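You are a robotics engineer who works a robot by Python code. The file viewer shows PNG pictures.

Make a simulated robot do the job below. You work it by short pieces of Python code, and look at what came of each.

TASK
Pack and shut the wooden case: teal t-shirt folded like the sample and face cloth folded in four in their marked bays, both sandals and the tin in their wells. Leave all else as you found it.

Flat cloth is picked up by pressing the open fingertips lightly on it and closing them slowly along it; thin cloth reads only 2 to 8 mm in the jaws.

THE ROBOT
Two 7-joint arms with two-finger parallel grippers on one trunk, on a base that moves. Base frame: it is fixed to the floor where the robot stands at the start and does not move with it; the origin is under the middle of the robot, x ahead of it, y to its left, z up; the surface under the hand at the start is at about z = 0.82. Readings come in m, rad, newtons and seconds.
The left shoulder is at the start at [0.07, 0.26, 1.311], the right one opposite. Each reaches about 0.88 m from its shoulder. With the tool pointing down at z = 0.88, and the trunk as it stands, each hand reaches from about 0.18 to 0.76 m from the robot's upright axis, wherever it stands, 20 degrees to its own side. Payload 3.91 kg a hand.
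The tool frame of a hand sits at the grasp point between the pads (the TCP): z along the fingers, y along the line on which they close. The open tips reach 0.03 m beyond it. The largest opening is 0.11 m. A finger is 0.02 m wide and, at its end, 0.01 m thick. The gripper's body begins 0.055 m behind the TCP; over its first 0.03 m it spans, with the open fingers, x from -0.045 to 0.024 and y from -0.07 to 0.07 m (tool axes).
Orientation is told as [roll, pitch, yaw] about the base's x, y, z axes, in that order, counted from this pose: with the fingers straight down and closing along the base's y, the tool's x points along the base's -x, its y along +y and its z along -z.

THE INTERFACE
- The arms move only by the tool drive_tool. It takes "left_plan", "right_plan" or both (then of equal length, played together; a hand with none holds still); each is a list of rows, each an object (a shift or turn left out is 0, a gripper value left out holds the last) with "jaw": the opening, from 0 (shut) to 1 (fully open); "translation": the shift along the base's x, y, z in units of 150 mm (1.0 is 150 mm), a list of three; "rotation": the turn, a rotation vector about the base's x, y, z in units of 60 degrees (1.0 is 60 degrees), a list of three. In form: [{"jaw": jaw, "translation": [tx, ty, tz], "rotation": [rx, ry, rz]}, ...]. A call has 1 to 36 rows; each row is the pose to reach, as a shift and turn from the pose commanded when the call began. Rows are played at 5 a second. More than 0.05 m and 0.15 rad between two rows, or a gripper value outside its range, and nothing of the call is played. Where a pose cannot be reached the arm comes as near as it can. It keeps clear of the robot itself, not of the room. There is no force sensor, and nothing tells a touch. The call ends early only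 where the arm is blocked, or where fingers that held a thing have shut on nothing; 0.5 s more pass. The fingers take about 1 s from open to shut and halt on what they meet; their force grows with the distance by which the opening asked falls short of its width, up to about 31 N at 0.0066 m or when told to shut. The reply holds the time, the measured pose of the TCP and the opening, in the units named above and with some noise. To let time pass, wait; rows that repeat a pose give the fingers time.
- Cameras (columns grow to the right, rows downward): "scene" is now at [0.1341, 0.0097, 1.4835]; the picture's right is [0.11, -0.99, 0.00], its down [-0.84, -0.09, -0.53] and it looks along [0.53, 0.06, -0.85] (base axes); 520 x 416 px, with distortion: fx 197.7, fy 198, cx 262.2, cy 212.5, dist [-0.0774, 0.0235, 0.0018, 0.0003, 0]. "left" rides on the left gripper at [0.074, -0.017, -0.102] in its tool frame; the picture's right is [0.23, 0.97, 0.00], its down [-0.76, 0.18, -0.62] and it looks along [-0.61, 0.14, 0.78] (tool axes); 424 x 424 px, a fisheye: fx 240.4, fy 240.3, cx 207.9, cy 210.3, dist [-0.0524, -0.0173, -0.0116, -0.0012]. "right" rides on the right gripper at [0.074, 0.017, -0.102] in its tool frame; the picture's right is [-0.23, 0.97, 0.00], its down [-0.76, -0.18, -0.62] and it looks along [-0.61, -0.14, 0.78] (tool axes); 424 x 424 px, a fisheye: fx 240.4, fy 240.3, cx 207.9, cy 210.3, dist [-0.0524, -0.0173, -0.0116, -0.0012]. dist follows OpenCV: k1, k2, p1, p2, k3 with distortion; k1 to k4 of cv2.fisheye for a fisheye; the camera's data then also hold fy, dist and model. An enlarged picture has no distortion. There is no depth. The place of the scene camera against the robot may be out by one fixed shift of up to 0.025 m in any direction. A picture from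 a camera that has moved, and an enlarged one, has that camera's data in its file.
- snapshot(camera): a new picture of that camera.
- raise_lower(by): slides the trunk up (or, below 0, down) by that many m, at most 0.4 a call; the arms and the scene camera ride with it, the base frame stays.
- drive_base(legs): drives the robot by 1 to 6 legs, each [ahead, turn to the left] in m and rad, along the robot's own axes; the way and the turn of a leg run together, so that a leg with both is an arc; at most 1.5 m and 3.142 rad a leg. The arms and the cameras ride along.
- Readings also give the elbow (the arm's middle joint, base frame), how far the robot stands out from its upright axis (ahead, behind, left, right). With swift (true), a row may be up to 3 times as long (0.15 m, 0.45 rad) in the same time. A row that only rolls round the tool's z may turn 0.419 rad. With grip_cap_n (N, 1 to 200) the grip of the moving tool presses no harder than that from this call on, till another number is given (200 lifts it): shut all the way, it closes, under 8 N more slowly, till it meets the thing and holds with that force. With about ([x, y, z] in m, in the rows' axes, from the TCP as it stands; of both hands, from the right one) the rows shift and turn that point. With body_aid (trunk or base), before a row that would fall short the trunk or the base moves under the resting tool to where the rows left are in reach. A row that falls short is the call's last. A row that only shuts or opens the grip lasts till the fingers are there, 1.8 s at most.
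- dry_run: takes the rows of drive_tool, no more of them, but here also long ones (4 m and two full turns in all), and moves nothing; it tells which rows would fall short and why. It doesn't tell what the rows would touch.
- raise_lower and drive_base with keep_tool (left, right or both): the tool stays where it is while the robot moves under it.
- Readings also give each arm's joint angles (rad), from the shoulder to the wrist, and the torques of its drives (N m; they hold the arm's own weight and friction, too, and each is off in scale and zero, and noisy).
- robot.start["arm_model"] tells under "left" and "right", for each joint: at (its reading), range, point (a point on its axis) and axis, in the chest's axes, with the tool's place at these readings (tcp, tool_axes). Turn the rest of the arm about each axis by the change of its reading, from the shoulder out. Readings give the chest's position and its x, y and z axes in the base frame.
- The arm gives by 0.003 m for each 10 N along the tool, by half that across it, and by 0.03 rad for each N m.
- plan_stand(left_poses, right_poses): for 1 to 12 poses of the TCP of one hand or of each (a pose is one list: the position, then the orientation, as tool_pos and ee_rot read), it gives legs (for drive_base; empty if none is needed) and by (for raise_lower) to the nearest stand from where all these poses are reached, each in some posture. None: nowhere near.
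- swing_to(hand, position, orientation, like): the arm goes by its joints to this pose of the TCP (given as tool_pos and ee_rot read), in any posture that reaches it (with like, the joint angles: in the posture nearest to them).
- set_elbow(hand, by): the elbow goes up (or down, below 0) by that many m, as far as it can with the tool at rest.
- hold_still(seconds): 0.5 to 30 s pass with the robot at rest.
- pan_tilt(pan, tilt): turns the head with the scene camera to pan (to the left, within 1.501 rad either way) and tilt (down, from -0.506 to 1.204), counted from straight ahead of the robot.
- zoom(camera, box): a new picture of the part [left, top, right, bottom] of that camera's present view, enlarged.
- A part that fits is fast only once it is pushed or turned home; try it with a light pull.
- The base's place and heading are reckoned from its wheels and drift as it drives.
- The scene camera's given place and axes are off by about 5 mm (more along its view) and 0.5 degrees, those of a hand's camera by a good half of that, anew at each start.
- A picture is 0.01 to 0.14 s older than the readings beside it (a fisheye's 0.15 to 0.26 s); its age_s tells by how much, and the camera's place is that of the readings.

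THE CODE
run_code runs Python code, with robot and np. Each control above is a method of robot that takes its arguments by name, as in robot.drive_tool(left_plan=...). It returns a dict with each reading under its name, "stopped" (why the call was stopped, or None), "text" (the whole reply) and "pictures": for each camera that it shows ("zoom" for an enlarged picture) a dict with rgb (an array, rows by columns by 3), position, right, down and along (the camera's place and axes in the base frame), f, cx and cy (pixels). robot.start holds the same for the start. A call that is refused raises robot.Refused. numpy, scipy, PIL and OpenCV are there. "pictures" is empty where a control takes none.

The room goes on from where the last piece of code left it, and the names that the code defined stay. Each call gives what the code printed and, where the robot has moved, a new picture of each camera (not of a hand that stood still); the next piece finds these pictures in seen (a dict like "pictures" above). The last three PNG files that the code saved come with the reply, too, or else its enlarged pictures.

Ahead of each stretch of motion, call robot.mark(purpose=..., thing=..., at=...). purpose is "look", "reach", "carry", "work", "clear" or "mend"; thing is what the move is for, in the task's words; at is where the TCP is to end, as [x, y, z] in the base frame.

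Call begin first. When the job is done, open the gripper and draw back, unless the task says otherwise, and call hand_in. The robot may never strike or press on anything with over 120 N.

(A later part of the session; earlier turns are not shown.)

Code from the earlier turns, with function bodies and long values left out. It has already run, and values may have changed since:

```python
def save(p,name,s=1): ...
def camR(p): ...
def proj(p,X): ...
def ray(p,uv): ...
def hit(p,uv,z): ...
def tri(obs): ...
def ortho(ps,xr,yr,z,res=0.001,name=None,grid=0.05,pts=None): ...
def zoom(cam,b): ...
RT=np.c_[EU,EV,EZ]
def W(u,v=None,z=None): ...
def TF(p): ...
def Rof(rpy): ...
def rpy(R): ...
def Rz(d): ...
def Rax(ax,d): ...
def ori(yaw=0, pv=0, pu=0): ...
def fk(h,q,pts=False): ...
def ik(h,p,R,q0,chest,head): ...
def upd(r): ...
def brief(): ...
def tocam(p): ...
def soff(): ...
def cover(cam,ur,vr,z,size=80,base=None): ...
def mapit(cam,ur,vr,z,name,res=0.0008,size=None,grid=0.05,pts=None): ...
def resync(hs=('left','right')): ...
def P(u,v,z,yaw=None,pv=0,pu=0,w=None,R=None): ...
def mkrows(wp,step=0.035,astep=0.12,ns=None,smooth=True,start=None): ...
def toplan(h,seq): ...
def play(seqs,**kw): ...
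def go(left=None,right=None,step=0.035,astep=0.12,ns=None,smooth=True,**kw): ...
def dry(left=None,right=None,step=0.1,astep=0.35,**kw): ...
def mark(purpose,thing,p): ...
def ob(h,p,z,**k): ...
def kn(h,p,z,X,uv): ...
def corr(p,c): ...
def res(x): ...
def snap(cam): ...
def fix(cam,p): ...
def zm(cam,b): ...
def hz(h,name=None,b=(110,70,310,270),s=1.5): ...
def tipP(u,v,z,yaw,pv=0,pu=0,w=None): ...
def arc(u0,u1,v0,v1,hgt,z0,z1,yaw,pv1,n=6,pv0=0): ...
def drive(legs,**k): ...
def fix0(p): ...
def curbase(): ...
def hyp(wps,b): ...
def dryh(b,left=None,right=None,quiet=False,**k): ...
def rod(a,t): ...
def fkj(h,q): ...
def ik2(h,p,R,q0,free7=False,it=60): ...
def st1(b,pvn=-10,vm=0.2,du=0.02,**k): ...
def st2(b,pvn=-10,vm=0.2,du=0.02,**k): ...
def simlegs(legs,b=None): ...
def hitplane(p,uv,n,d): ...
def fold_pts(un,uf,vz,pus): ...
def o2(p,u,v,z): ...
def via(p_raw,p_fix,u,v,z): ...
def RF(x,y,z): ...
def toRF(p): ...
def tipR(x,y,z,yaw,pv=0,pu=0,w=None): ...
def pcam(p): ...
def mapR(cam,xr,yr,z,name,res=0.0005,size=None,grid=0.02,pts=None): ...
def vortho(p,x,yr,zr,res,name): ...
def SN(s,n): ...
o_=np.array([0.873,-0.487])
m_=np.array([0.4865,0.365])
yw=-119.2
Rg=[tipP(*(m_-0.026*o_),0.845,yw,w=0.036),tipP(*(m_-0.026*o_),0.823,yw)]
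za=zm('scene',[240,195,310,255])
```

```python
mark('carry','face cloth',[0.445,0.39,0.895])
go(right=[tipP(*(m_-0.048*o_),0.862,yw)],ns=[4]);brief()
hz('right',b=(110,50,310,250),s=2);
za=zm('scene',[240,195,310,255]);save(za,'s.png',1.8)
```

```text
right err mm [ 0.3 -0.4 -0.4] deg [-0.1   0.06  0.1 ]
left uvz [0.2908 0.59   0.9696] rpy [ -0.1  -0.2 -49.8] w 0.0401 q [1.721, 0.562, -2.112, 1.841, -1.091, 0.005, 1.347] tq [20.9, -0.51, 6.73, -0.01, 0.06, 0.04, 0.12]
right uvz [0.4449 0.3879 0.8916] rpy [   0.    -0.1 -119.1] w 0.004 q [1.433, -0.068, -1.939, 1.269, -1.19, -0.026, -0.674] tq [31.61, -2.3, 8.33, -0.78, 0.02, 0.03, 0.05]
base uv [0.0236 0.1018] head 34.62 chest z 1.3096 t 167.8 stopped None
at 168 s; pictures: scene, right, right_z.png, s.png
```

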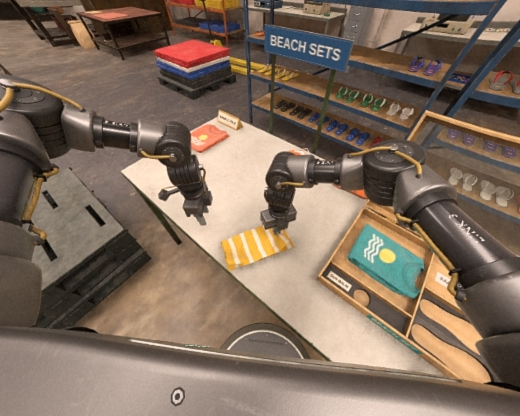

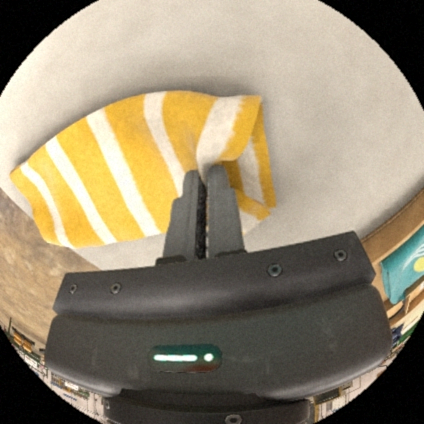

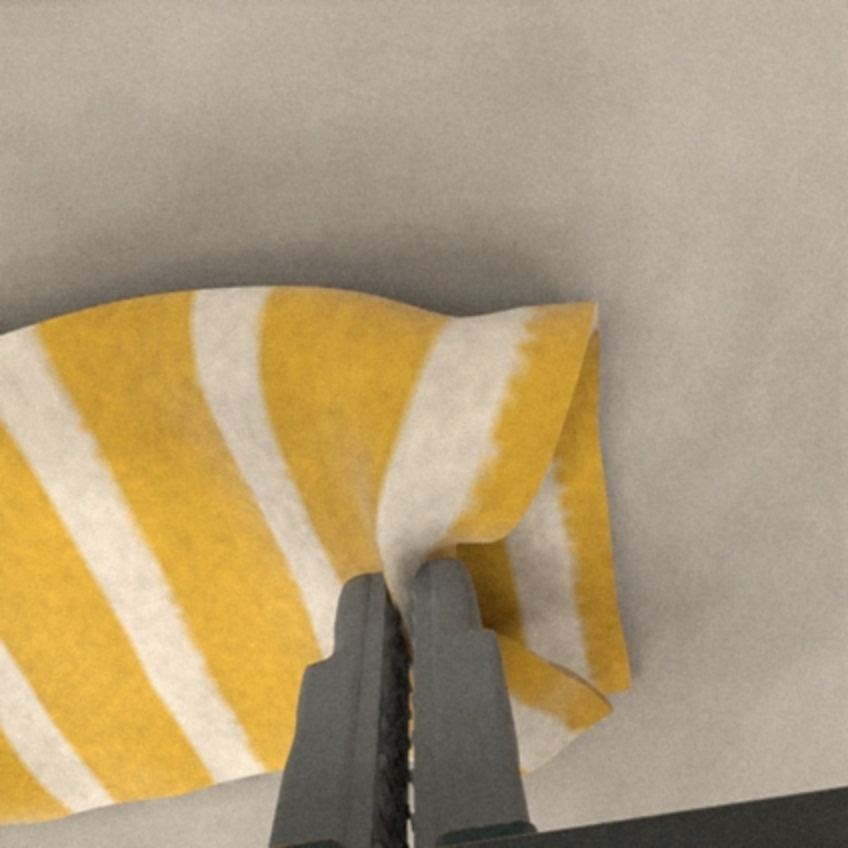

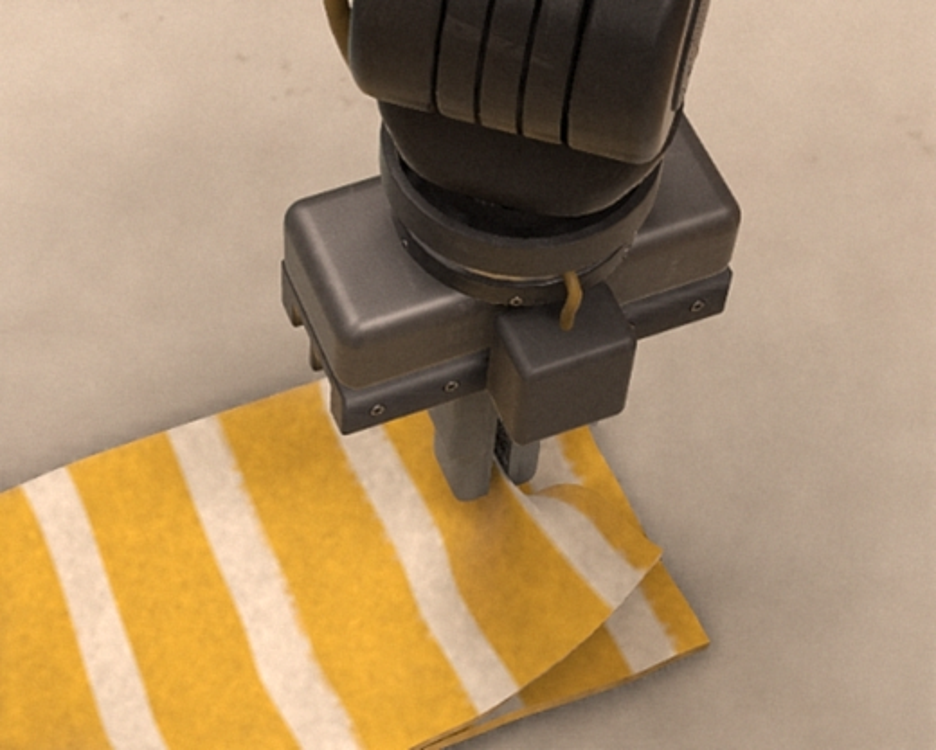

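```python
def tipT(uv,z,yaw,o,th,w=None):
    a=np.cross([0,0,1],[o[0],o[1],0]);R=RT@Rax(a,th)@RT.T@ori(yaw);d=TF(R[:,2])
    return (np.array([uv[0],uv[1],z])-0.03*d,R,None if w is None else w/0.11)
mark('mend','face cloth: grip anew with both layers',[0.465,0.377,0.853])
go(right=[tipP(*(m_-0.040*o_),0.835,yw),tipP(*(m_-0.040*o_),0.8245,yw),tipP(*(m_-0.0255*o_),0.8245,yw,w=0.037),tipP(*(m_-0.0255*o_),0.8245,yw),tipP(*(m_-0.0255*o_),0.84,yw),tipT(m_-0.025*o_,0.845,yw,o_,4.4,w=0.062)],ns=[2,2,6,1,2,2],smooth=False);brief()
Wr=mapit('right',(0.36,0.58),(0.28,0.5),0.825,'mr.png',0.0003,size=170,grid=0.02,pts=[m_])
za=zm('scene',[240,195,310,255]);save(za,'s.png',1.8)
```

```text
right err mm [ 0.5  0.  -0.1] deg [ 0.21 -0.1  -0.02]
left uvz [0.2912 0.5899 0.9696] rpy [ -0.1  -0.2 -49.8] w 0.0401 q [1.721, 0.562, -2.112, 1.841, -1.091, 0.005, 1.347] tq [20.99, -0.31, 6.52, -0.19, 0.06, 0.02, 0.08]
right uvz [0.4672 0.3761 0.8748] rpy [  -4.4    0.2 -119.2] w 0.0621 q [1.4, 0.016, -1.936, 1.258, -1.112, -0.003, -0.77] tq [31.22, -1.14, 8.4, 0.0, 0.46, 0.07, 0.04]
base uv [0.0236 0.1018] head 34.62 chest z 1.3096 t 171.2 stopped None
at 171 s; pictures: scene, right, mr.png, s.png
```

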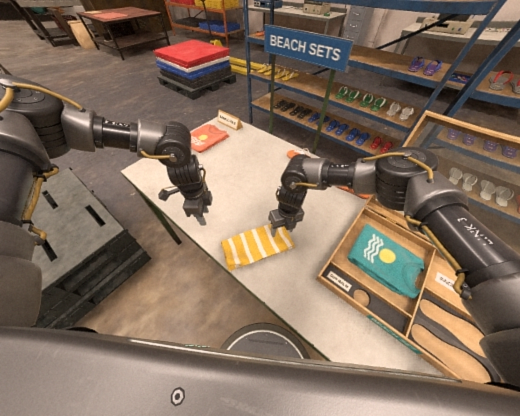

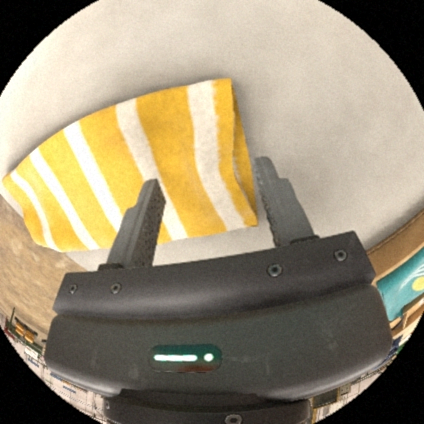

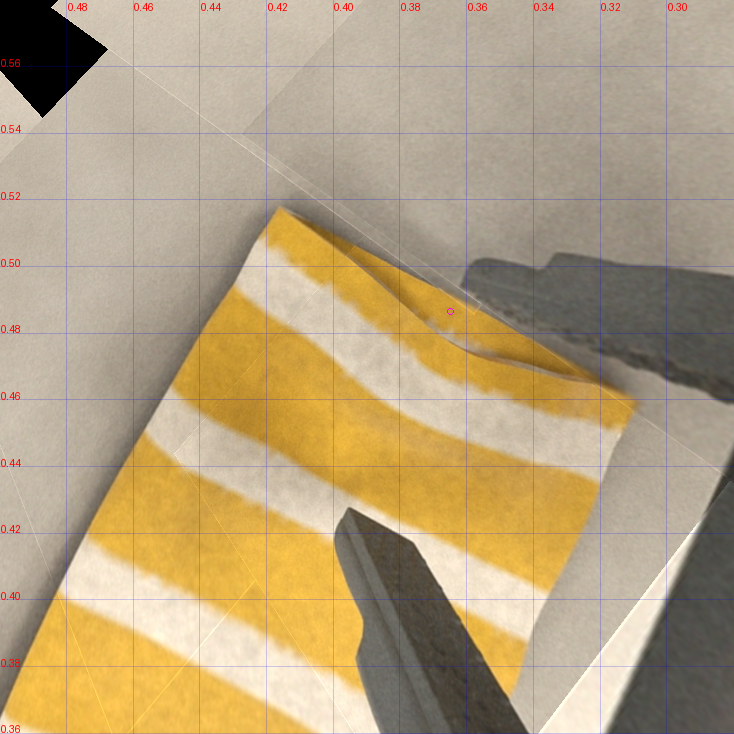

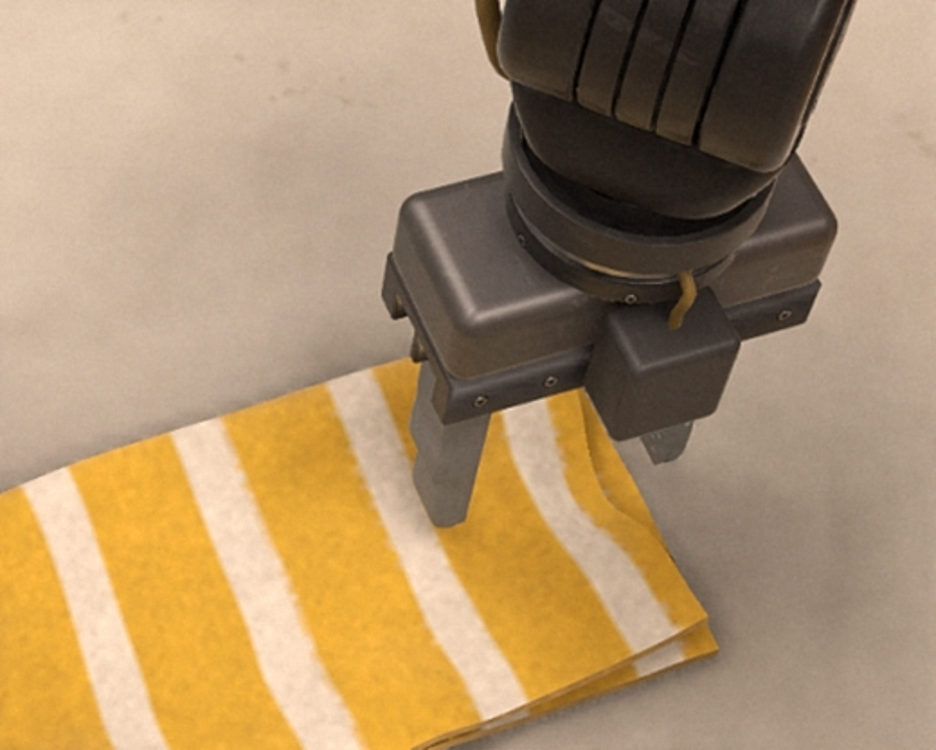

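```python
go(right=[tipT(m_-0.021*o_,0.83,yw,o_,4.4),tipT(m_-0.021*o_,0.8205,yw,o_,4.4)],ns=[1,2]);brief()
go(right=[tipT(m_-0.035*o_,0.8207,yw,o_,6.5,w=0.034),tipT(m_-0.048*o_,0.8218,yw,o_,9,w=0.0),tipT(m_-0.048*o_,0.8218,yw,o_,9)],ns=[6,7,1],smooth=False);brief()
hz('right',b=(110,50,310,250),s=2);
za=zm('scene',[240,195,310,255]);save(za,'s.png',1.8)
```

```text
right err mm [0.5 0.3 1.9] deg [ 0.24 -0.05 -0.02]
left uvz [0.2905 0.5897 0.9699] rpy [  0.   -0.2 -49.8] w 0.0401 q [1.721, 0.562, -2.112, 1.841, -1.091, 0.005, 1.347] tq [20.55, -0.2, 6.29, -0.16, 0.14, 0.03, 0.07]
right uvz [0.4706 0.3744 0.8523] rpy [  -4.5    0.2 -119.2] w 0.0621 q [1.36, 0.007, -1.96, 1.196, -1.075, -0.003, -0.817] tq [28.98, -1.14, 6.88, -1.25, 0.33, -0.04, 0.07]
base uv [0.0236 0.1018] head 34.62 chest z 1.3097 t 172.1 stopped None
right err mm [1.5 0.4 1.9] deg [-0.15  0.08 -0.3 ]
left uvz [0.2907 0.5897 0.9697] rpy [  0.   -0.2 -49.8] w 0.0401 q [1.721, 0.562, -2.112, 1.841, -1.091, 0.005, 1.347] tq [21.61, -0.37, 6.72, -0.53, 0.07, 0.01, 0.04]
right uvz [0.4502 0.3864 0.8533] rpy [  -9.    -0.2 -119.5] w 0.0101 q [1.342, 0.002, -1.927, 1.192, -1.054, 0.031, -0.815] tq [27.58, -3.47, 7.1, -0.16, 0.47, 0.02, 0.0]
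base uv [0.0236 0.1018] head 34.62 chest z 1.3096 t 175.0 stopped None
at 175 s; pictures: scene, right, right_z.png, s.png
```

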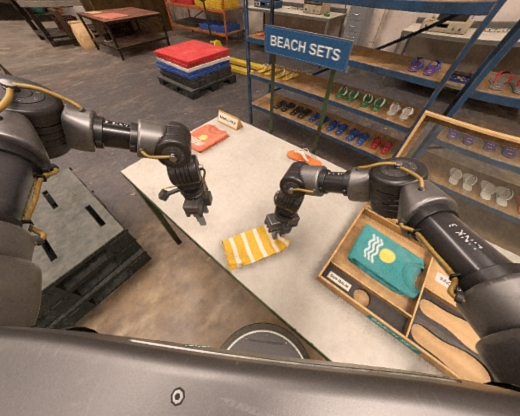

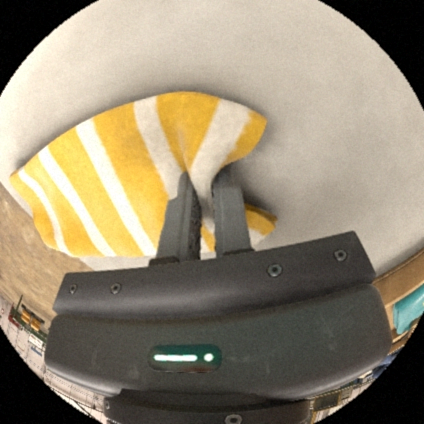

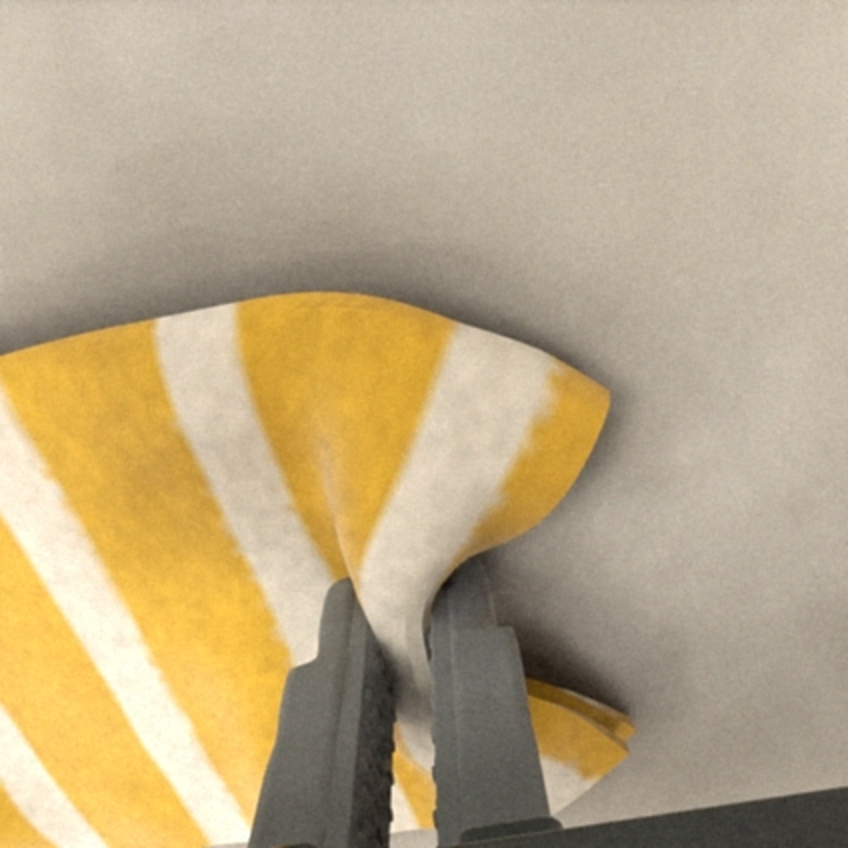

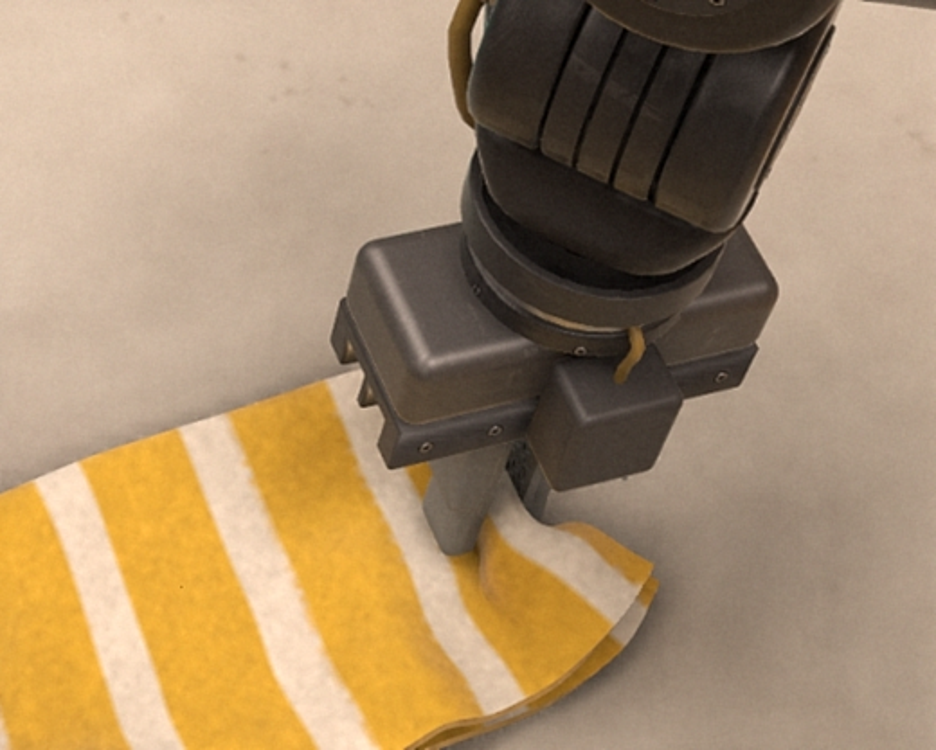

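```python
Rr=[tipT(m_-0.06*o_,0.88,yw,o_,6),tipR(0.47,-0.03,1.0,-160),tipR(0.49,-0.09,1.10,-170)]
L=[tipR(0.47,0.27,0.95,-90),tipR(0.42,0.28,0.96,-90),tipR(0.38,0.28,0.97,-90)]
r=dry(left=L,right=Rr,step=0.03)
mark('carry','face cloth to its bay',[0.62,-0.17,1.13])
if 'every row' in r['text']:
    go(left=L,right=Rr,step=0.028);brief()
    za=zm('scene',[240,170,370,274]);save(za,'s.png',1.8)
    hz('right',b=(130,50,290,210),s=1.6);
    hz('left',b=(110,120,310,320),s=1.6);
legs=[[0,np.radians(-80)],[0.175,np.radians(30)]];print(simlegs(legs))
```

```text
11 rows: every row is in reach
left err mm [ 1.   0.3 -0.4] deg [-0.14 -0.1   0.24]
right err mm [ 0.3  0.1 -0.2] deg [0.08 0.08 0.2 ]
left uvz [0.1775 0.5445 0.9996] rpy [  0.   -0.2 -55.3] w 0.0401 q [1.813, 0.724, -2.149, 2.34, -1.14, -0.148, 1.536] tq [16.85, -1.04, 5.48, 0.83, 0.09, 0.15, 0.06]
right uvz [0.477  0.3016 1.1298] rpy [  -0.1    0.  -135.3] w 0.0097 q [1.993, 0.216, -1.902, 1.838, -1.232, 0.335, -0.14] tq [29.12, 1.04, 8.65, -3.55, 0.08, -0.07, 0.19]
base uv [0.0236 0.1018] head 34.62 chest z 1.3107 t 178.2 stopped None
[(np.float64(0.023), np.float64(0.099), np.float64(-45.5)), (np.float64(0.172), np.float64(0.012), np.float64(-15.5))]
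at 179 s; pictures: scene, right, left, s.png, right_z.png, left_z.png
```

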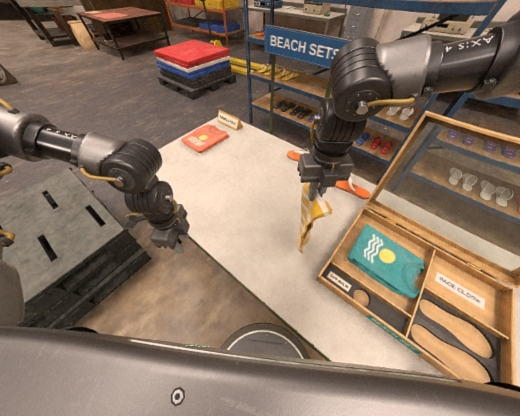

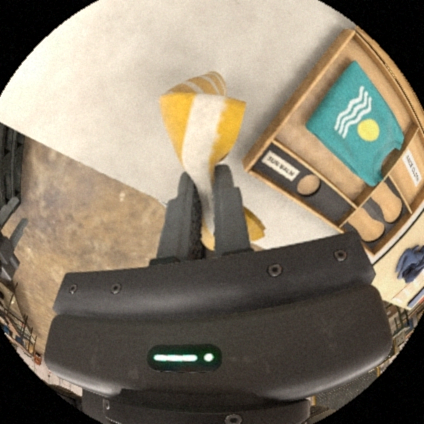

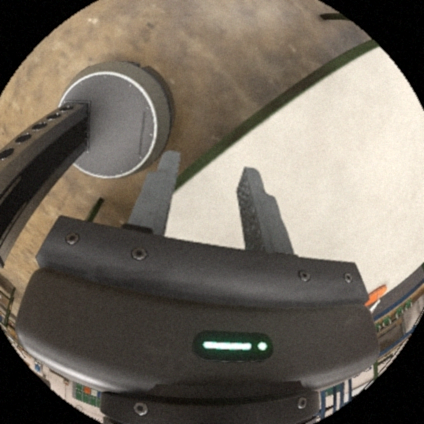

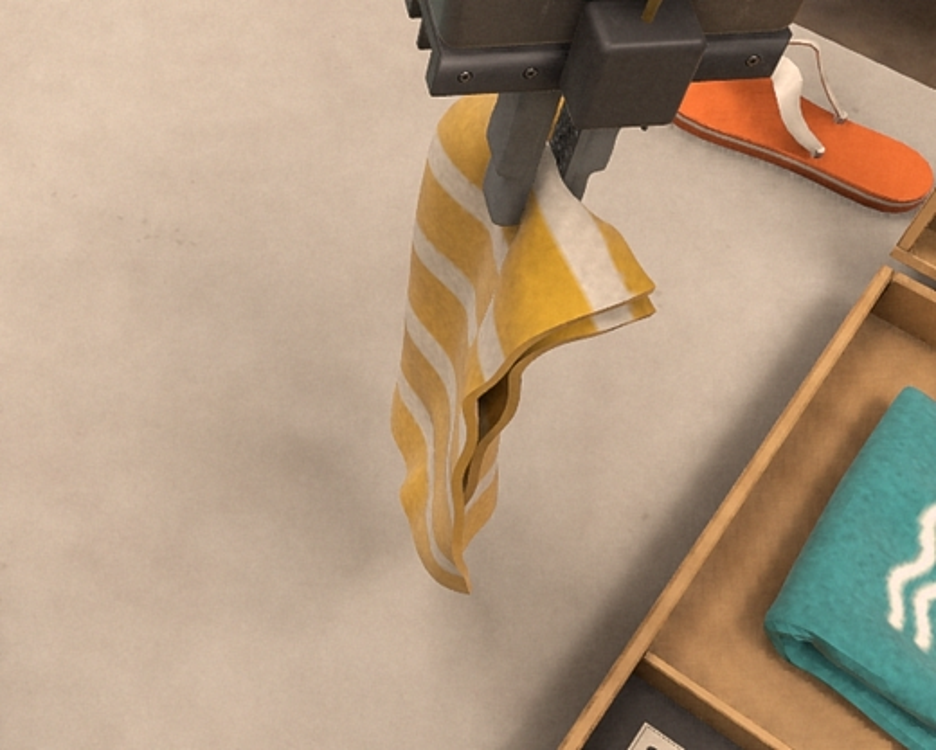

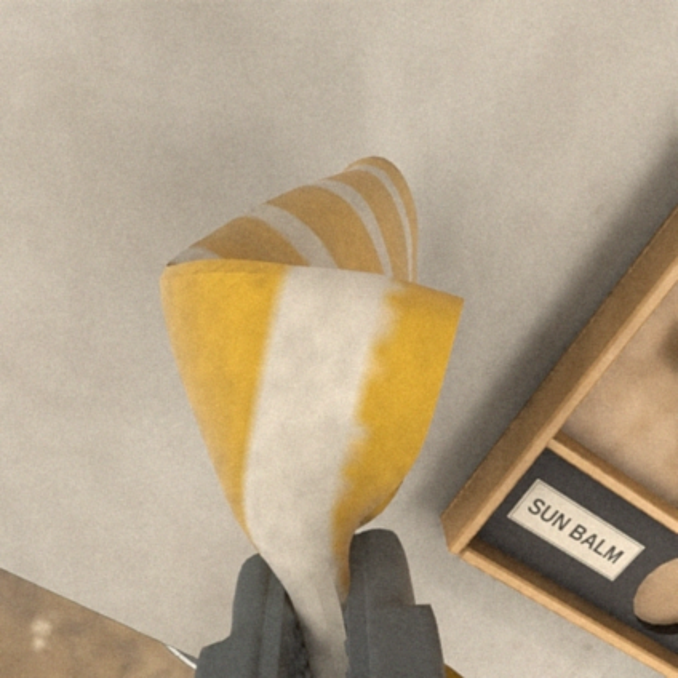

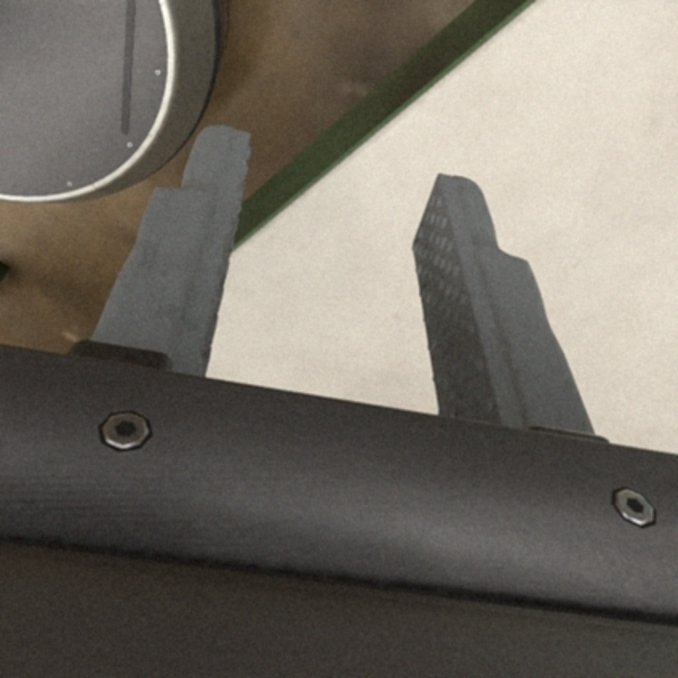

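```python
legs=[[0,np.radians(-82)],[0.172,np.radians(35)]];print(simlegs(legs))
drive(legs);brief()
Cs=mapit('scene',(0.36,0.86),(-0.38,0.2),0.855,'c1.png',0.0007,grid=0.02)
Cr=mapit('right',(0.36,0.86),(-0.38,0.2),0.855,'mr.png',0.0007,size=150,grid=0.02)
za=zm('scene',[250,170,380,274]);save(za,'s.png',1.8)
```

```text
[(np.float64(0.023), np.float64(0.099), np.float64(-47.5)), (np.float64(0.17), np.float64(0.015), np.float64(-12.5))]
left uvz [0.6069 0.1867 0.9993] rpy [  -0.    -0.2 -104.3] w 0.0401 q [1.812, 0.723, -2.147, 2.342, -1.141, -0.15, 1.539] tq [17.36, -0.67, 5.83, 1.24, 0.16, 0.12, 0.05]
right uvz [ 0.6206 -0.1983  1.1292] rpy [ -0.1  -0.1 175.6] w 0.0086 q [1.99, 0.216, -1.901, 1.836, -1.232, 0.335, -0.138] tq [29.61, 1.26, 8.76, -3.25, 0.11, 0.07, -0.1]
base uv [0.1709 0.01  ] head -14.48 chest z 1.3107 t 188.3 stopped None
at 191 s; pictures: scene, right, left, c1.png, mr.png, s.png
```

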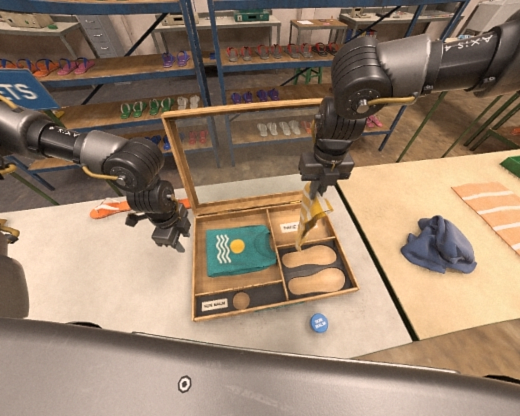

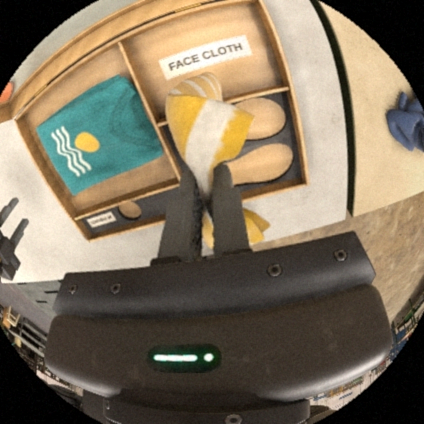

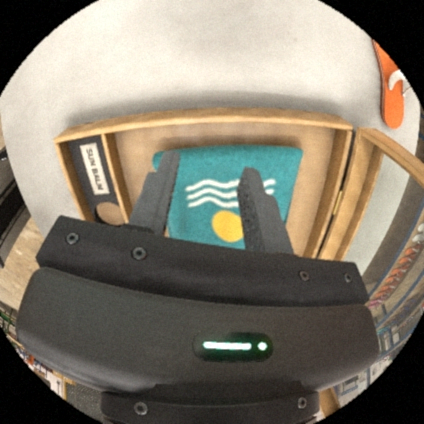

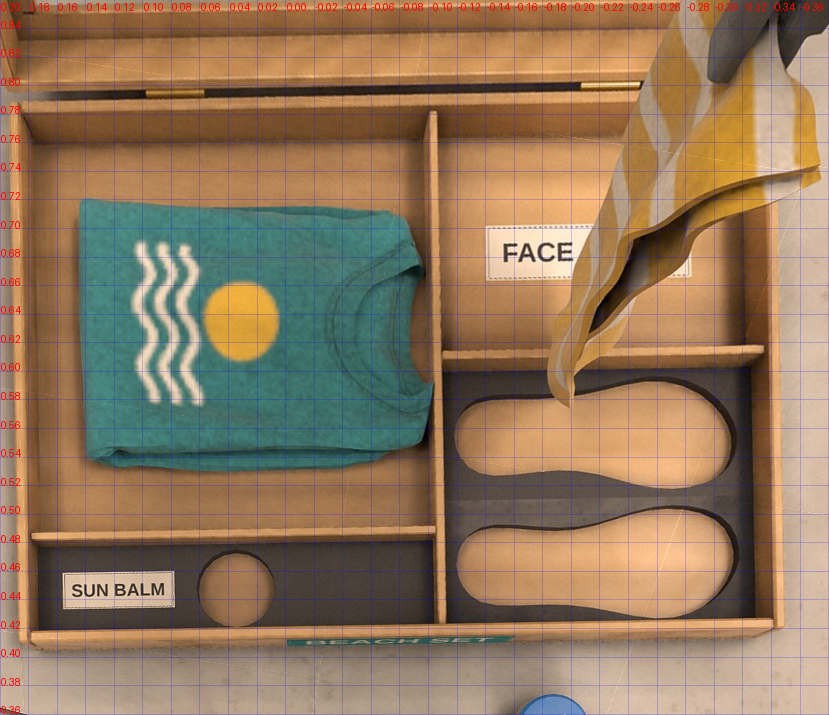

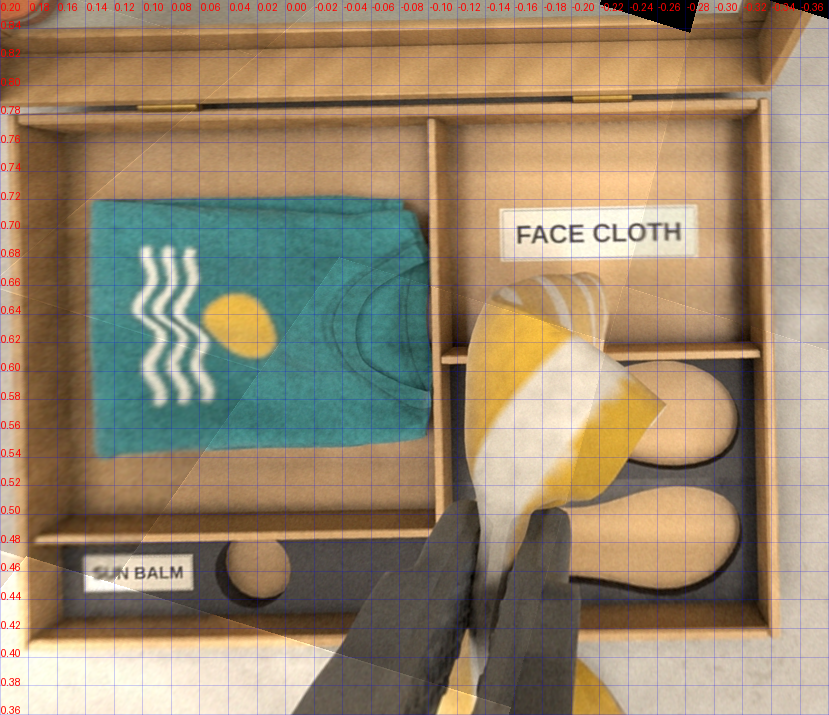

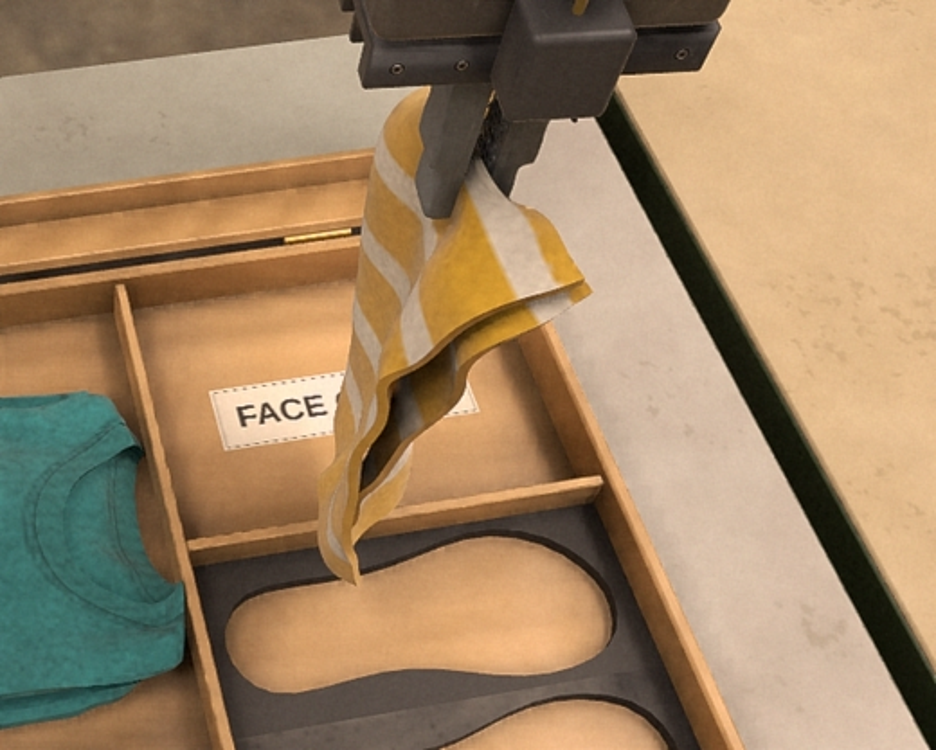

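```python
Rr=[tipP(0.685,-0.275,1.085,-176),tipP(0.702,-0.303,1.05,-174),tipP(0.702,-0.292,1.024,-174),tipP(0.702,-0.222,0.965,-176),tipP(0.701,-0.146,0.902,-179)]
r=dry(right=Rr,step=0.03)
mark('work','face cloth: fold in four in its bay',Rr[-1])
if 'every row' in r['text']: go(right=Rr,step=0.02,ns=[0,3,2,0,0]);brief()
Cs=mapit('scene',(0.58,0.82),(-0.35,-0.08),0.831,'c1.png',0.0004,grid=0.02,size=60)
Cr=mapit('right',(0.58,0.82),(-0.35,-0.08),0.831,'mr.png',0.0004,size=150,grid=0.02)
```

```text
15 rows: every row is in reach
right err mm [-1.2 -0.7  0.4] deg [-0.11 -0.23  0.13]
left uvz [0.6062 0.1861 0.9999] rpy [   0.1   -0.1 -104.3] w 0.0401 q [1.812, 0.723, -2.147, 2.342, -1.141, -0.15, 1.539] tq [16.51, -1.19, 5.54, 0.94, 0.07, 0.03, 0.08]
right uvz [ 0.6998 -0.1467  0.9324] rpy [   0.1    0.2 -178.9] w 0.0086 q [1.592, -0.077, -2.103, 1.239, -1.066, 0.182, -0.483] tq [32.94, 0.91, 7.88, -2.07, 0.26, -0.02, 0.13]
base uv [0.1709 0.01  ] head -14.48 chest z 1.3109 t 196.1 stopped None
at 196 s; pictures: scene, right, c1.png, mr.png
```

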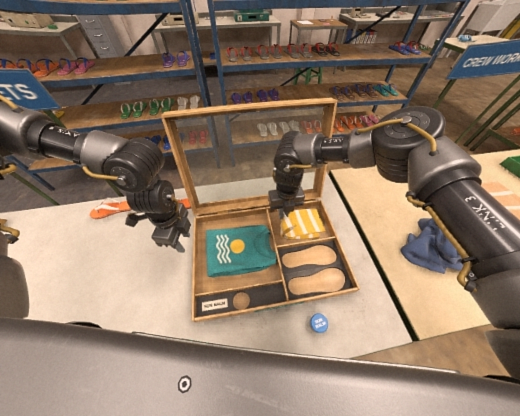

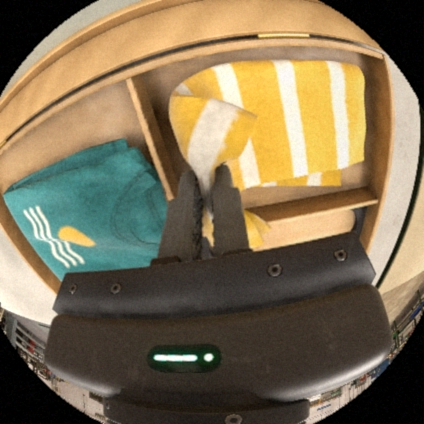

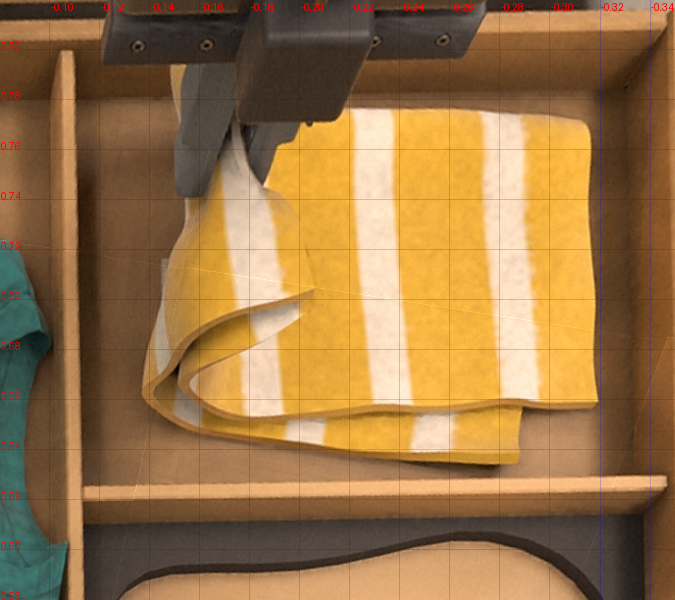

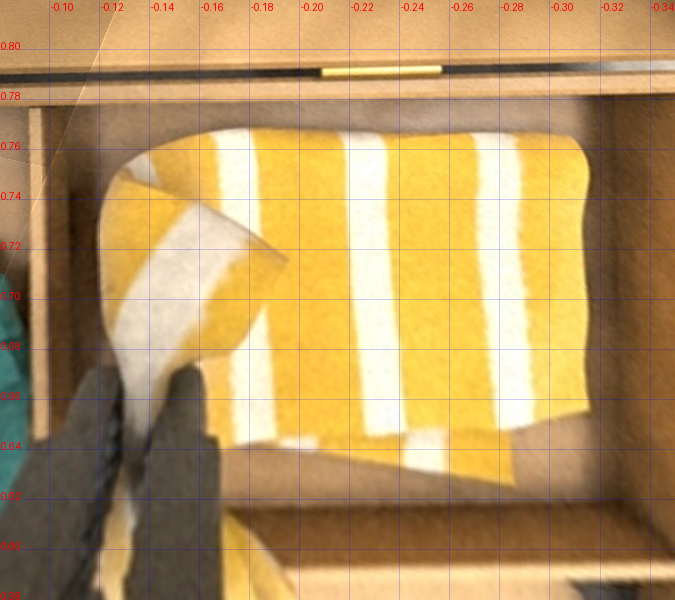

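```python
Rr=[tipP(0.699,-0.098,0.90,-179)]
go(right=Rr,ns=[6]);brief()
Cs=mapit('scene',(0.58,0.82),(-0.35,-0.06),0.831,'c1.png',0.0004,grid=0.02,size=60)
Cr=mapit('right',(0.58,0.82),(-0.35,-0.06),0.831,'mr.png',0.0004,size=150,grid=0.02)
```

```text
right err mm [-1.3 -0.6  0.3] deg [-0.11 -0.23  0.13]
left uvz [0.6062 0.1861 0.9999] rpy [   0.1   -0.1 -104.3] w 0.0401 q [1.812, 0.723, -2.147, 2.342, -1.141, -0.15, 1.539] tq [16.82, -0.81, 5.52, 0.66, 0.05, 0.07, 0.06]
right uvz [ 0.6977 -0.0986  0.9303] rpy [   0.1    0.2 -178.9] w 0.0086 q [1.571, -0.183, -2.087, 1.164, -1.089, 0.192, -0.445] tq [32.17, 0.36, 7.61, -2.25, 0.19, 0.0, 0.07]
base uv [0.1709 0.01  ] head -14.48 chest z 1.3109 t 198.0 stopped None
at 198 s; pictures: scene, right, c1.png, mr.png
```

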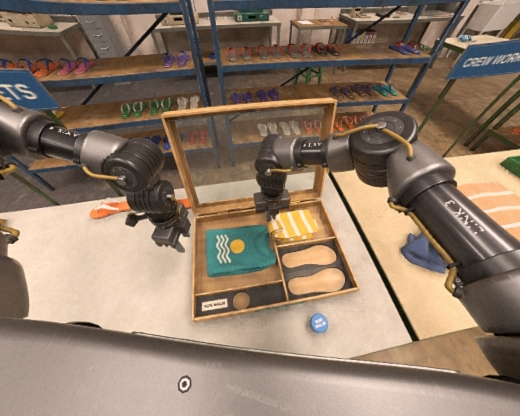

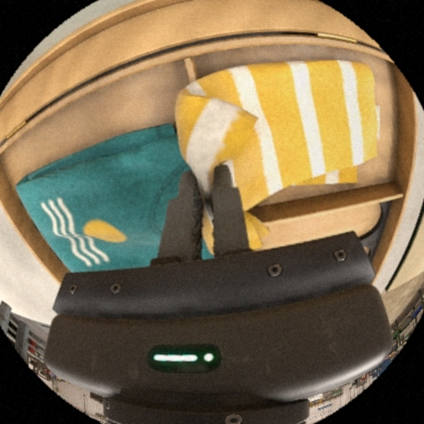

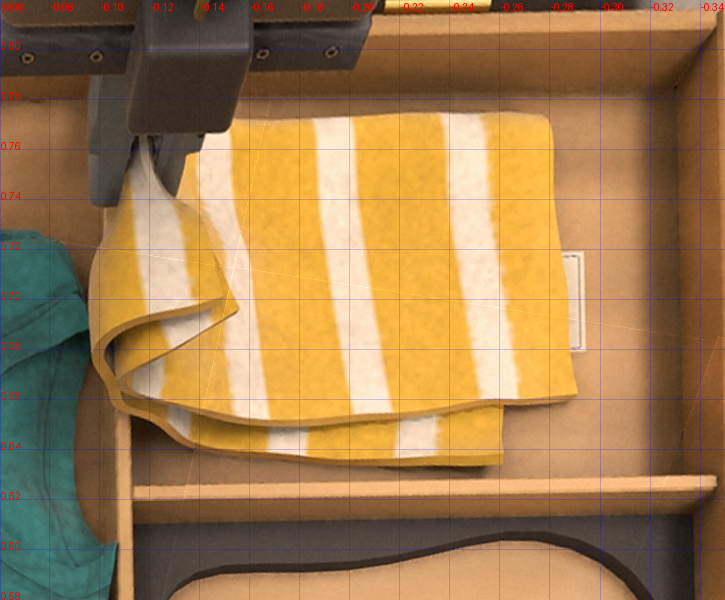

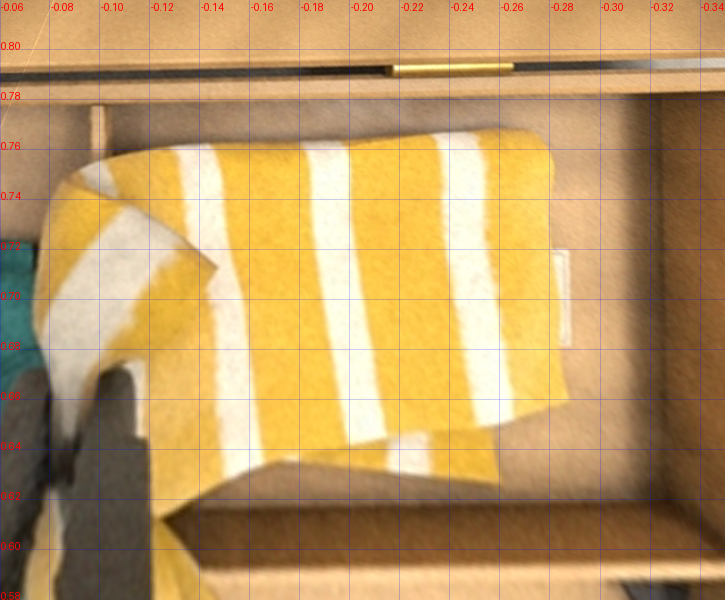

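```python
Rr=[tipP(0.699,-0.16,0.945,-179),tipP(0.70,-0.235,1.005,-177),tipP(0.701,-0.275,1.045,-175)]
mark('mend','face cloth: even out the layers',Rr[-1])
go(right=Rr,step=0.025);brief()
za=zm('scene',[280,170,360,254]);save(za,'s.png',1.8)
zb=hz('right',b=(130,30,300,200),s=2);
```

```text
right err mm [-1.2 -0.8  0.3] deg [ 0.01 -0.11 -0.09]
left uvz [0.6061 0.1863 0.9998] rpy [   0.    -0.1 -104.2] w 0.0401 q [1.817, 0.723, -2.145, 2.346, -1.143, -0.145, 1.543] tq [17.17, -1.75, 5.15, 1.12, 0.04, 0.0, 0.12]
right uvz [ 0.6998 -0.2758  1.0753] rpy [   0.     0.1 -175.1] w 0.0086 q [1.888, 0.222, -2.077, 1.457, -1.171, 0.353, -0.681] tq [33.07, 0.36, 8.86, -3.47, 0.28, -0.06, -0.14]
base uv [0.1709 0.01  ] head -14.48 chest z 1.3088 t 200.6 stopped None
at 201 s; pictures: scene, right, s.png, right_z.png
```

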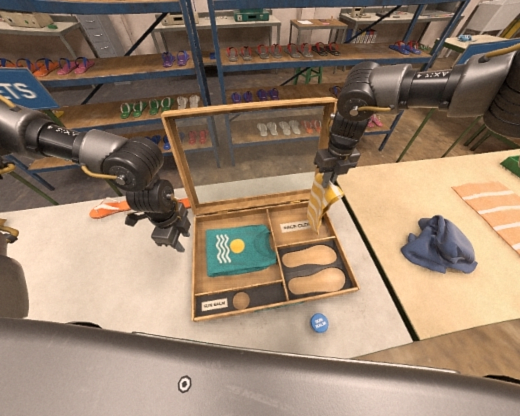

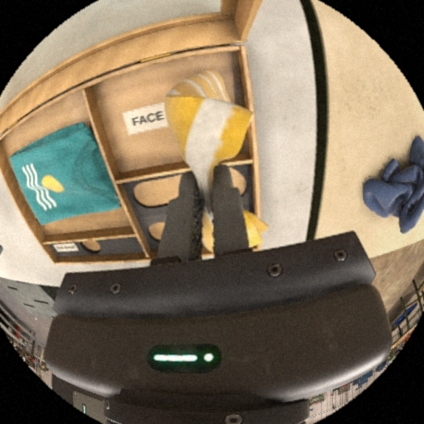

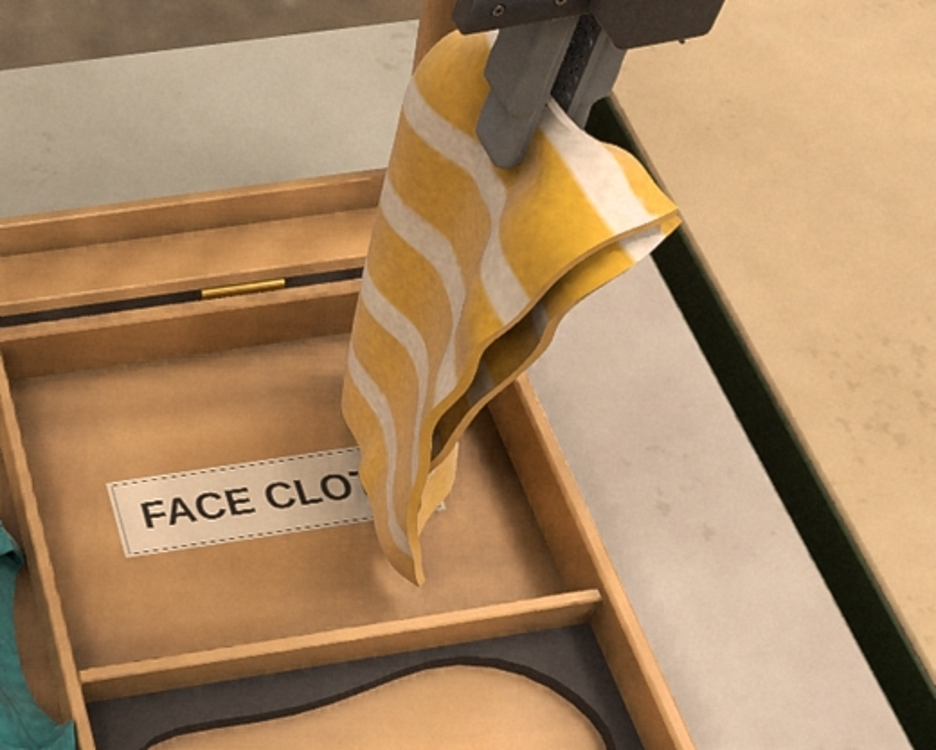

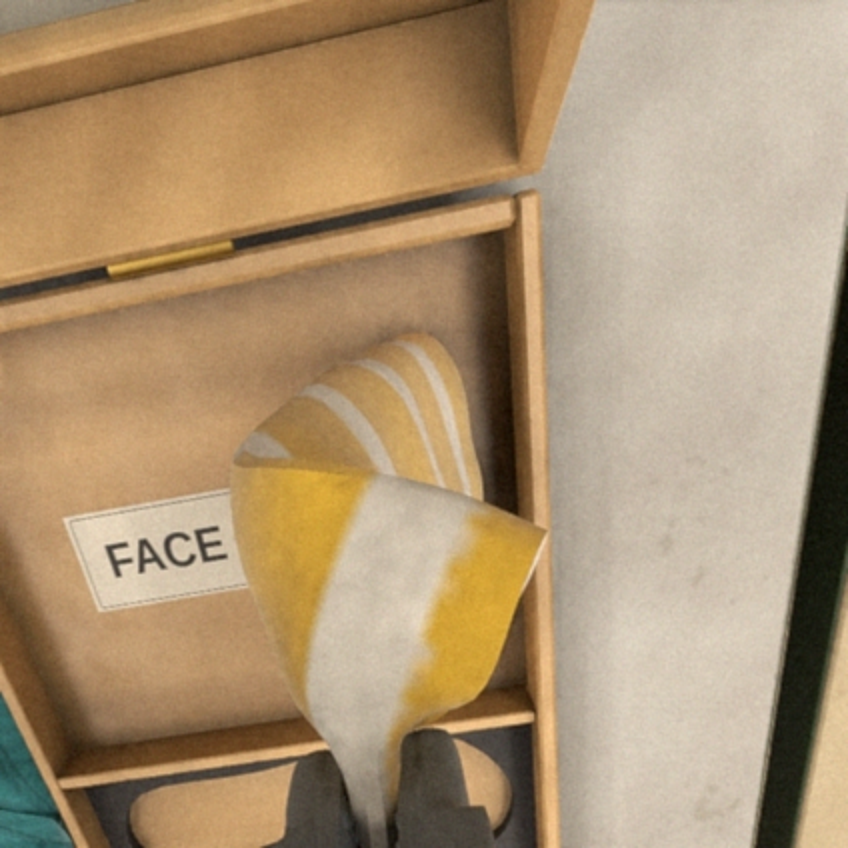

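```python
for n,pp in dict(outer=(420,585),fin=(458,470),fin2=(445,500),crease=(345,415)).items():
    print(n,[hit(za,np.array(pp)/1.8,z)[0] for z in (0.83,0.845,0.86)])
for n,pp in dict(crease=(425,333),edge=(465,390),edge2=(482,495)).items():
    print(n,[hit(zb,np.array(pp)/2,z)[0] for z in (0.83,0.845,0.86)])
```

```text
outer [array([ 0.6443, -0.2707,  0.83  ]), array([ 0.6368, -0.2649,  0.845 ]), array([ 0.6294, -0.2591,  0.86  ])]
fin [array([ 0.6997, -0.3066,  0.83  ]), array([ 0.691, -0.3  ,  0.845]), array([ 0.6823, -0.2934,  0.86  ])]
fin2 [array([ 0.685 , -0.2955,  0.83  ]), array([ 0.6766, -0.2892,  0.845 ]), array([ 0.6682, -0.2828,  0.86  ])]
crease [array([ 0.7375, -0.2638,  0.83  ]), array([ 0.7279, -0.2581,  0.845 ]), array([ 0.7184, -0.2525,  0.86  ])]
crease [array([ 0.7575, -0.2999,  0.83  ]), array([ 0.7584, -0.2993,  0.845 ]), array([ 0.7594, -0.2988,  0.86  ])]
edge [array([ 0.7379, -0.3128,  0.83  ]), array([ 0.7397, -0.3117,  0.845 ]), array([ 0.7415, -0.3107,  0.86  ])]
edge2 [array([ 0.7008, -0.3169,  0.83  ]), array([ 0.7043, -0.3156,  0.845 ]), array([ 0.7077, -0.3143,  0.86  ])]
at 201 s; pictures: none, as the robot has not moved
```

```python
Rr=[tipP(0.701,-0.318,1.036,-177),tipP(0.701,-0.30,1.021,-178),tipP(0.701,-0.215,1.003,-179),tipP(0.701,-0.165,0.955,-179),tipP(0.70,-0.13,0.903,-179)]
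mark('work','face cloth: fold in four in its bay',Rr[-1])
go(right=Rr,step=0.018,ns=[4,2,0,0,0]);brief()
Cs=mapit('scene',(0.58,0.82),(-0.35,-0.06),0.831,'c1.png',0.0004,grid=0.02,size=60)
Cr=mapit('right',(0.58,0.82),(-0.35,-0.06),0.831,'mr.png',0.0004,size=150,grid=0.02)
```

```text
right err mm [-0.7 -1.8  0.8] deg [0.11 0.12 0.07]
left uvz [0.6062 0.1864 0.9998] rpy [   0.    -0.1 -104.2] w 0.0401 q [1.812, 0.723, -2.147, 2.342, -1.141, -0.15, 1.539] tq [17.08, -1.0, 5.58, 1.11, 0.06, 0.02, 0.09]
right uvz [ 0.6993 -0.1318  0.9338] rpy [  -0.1   -0.1 -178.9] w 0.0086 q [1.587, -0.108, -2.091, 1.216, -1.08, 0.192, -0.476] tq [32.59, 0.55, 7.62, -1.93, 0.1, -0.03, 0.09]
base uv [0.1709 0.01  ] head -14.48 chest z 1.3109 t 206.4 stopped None
at 206 s; pictures: scene, right, c1.png, mr.png
```

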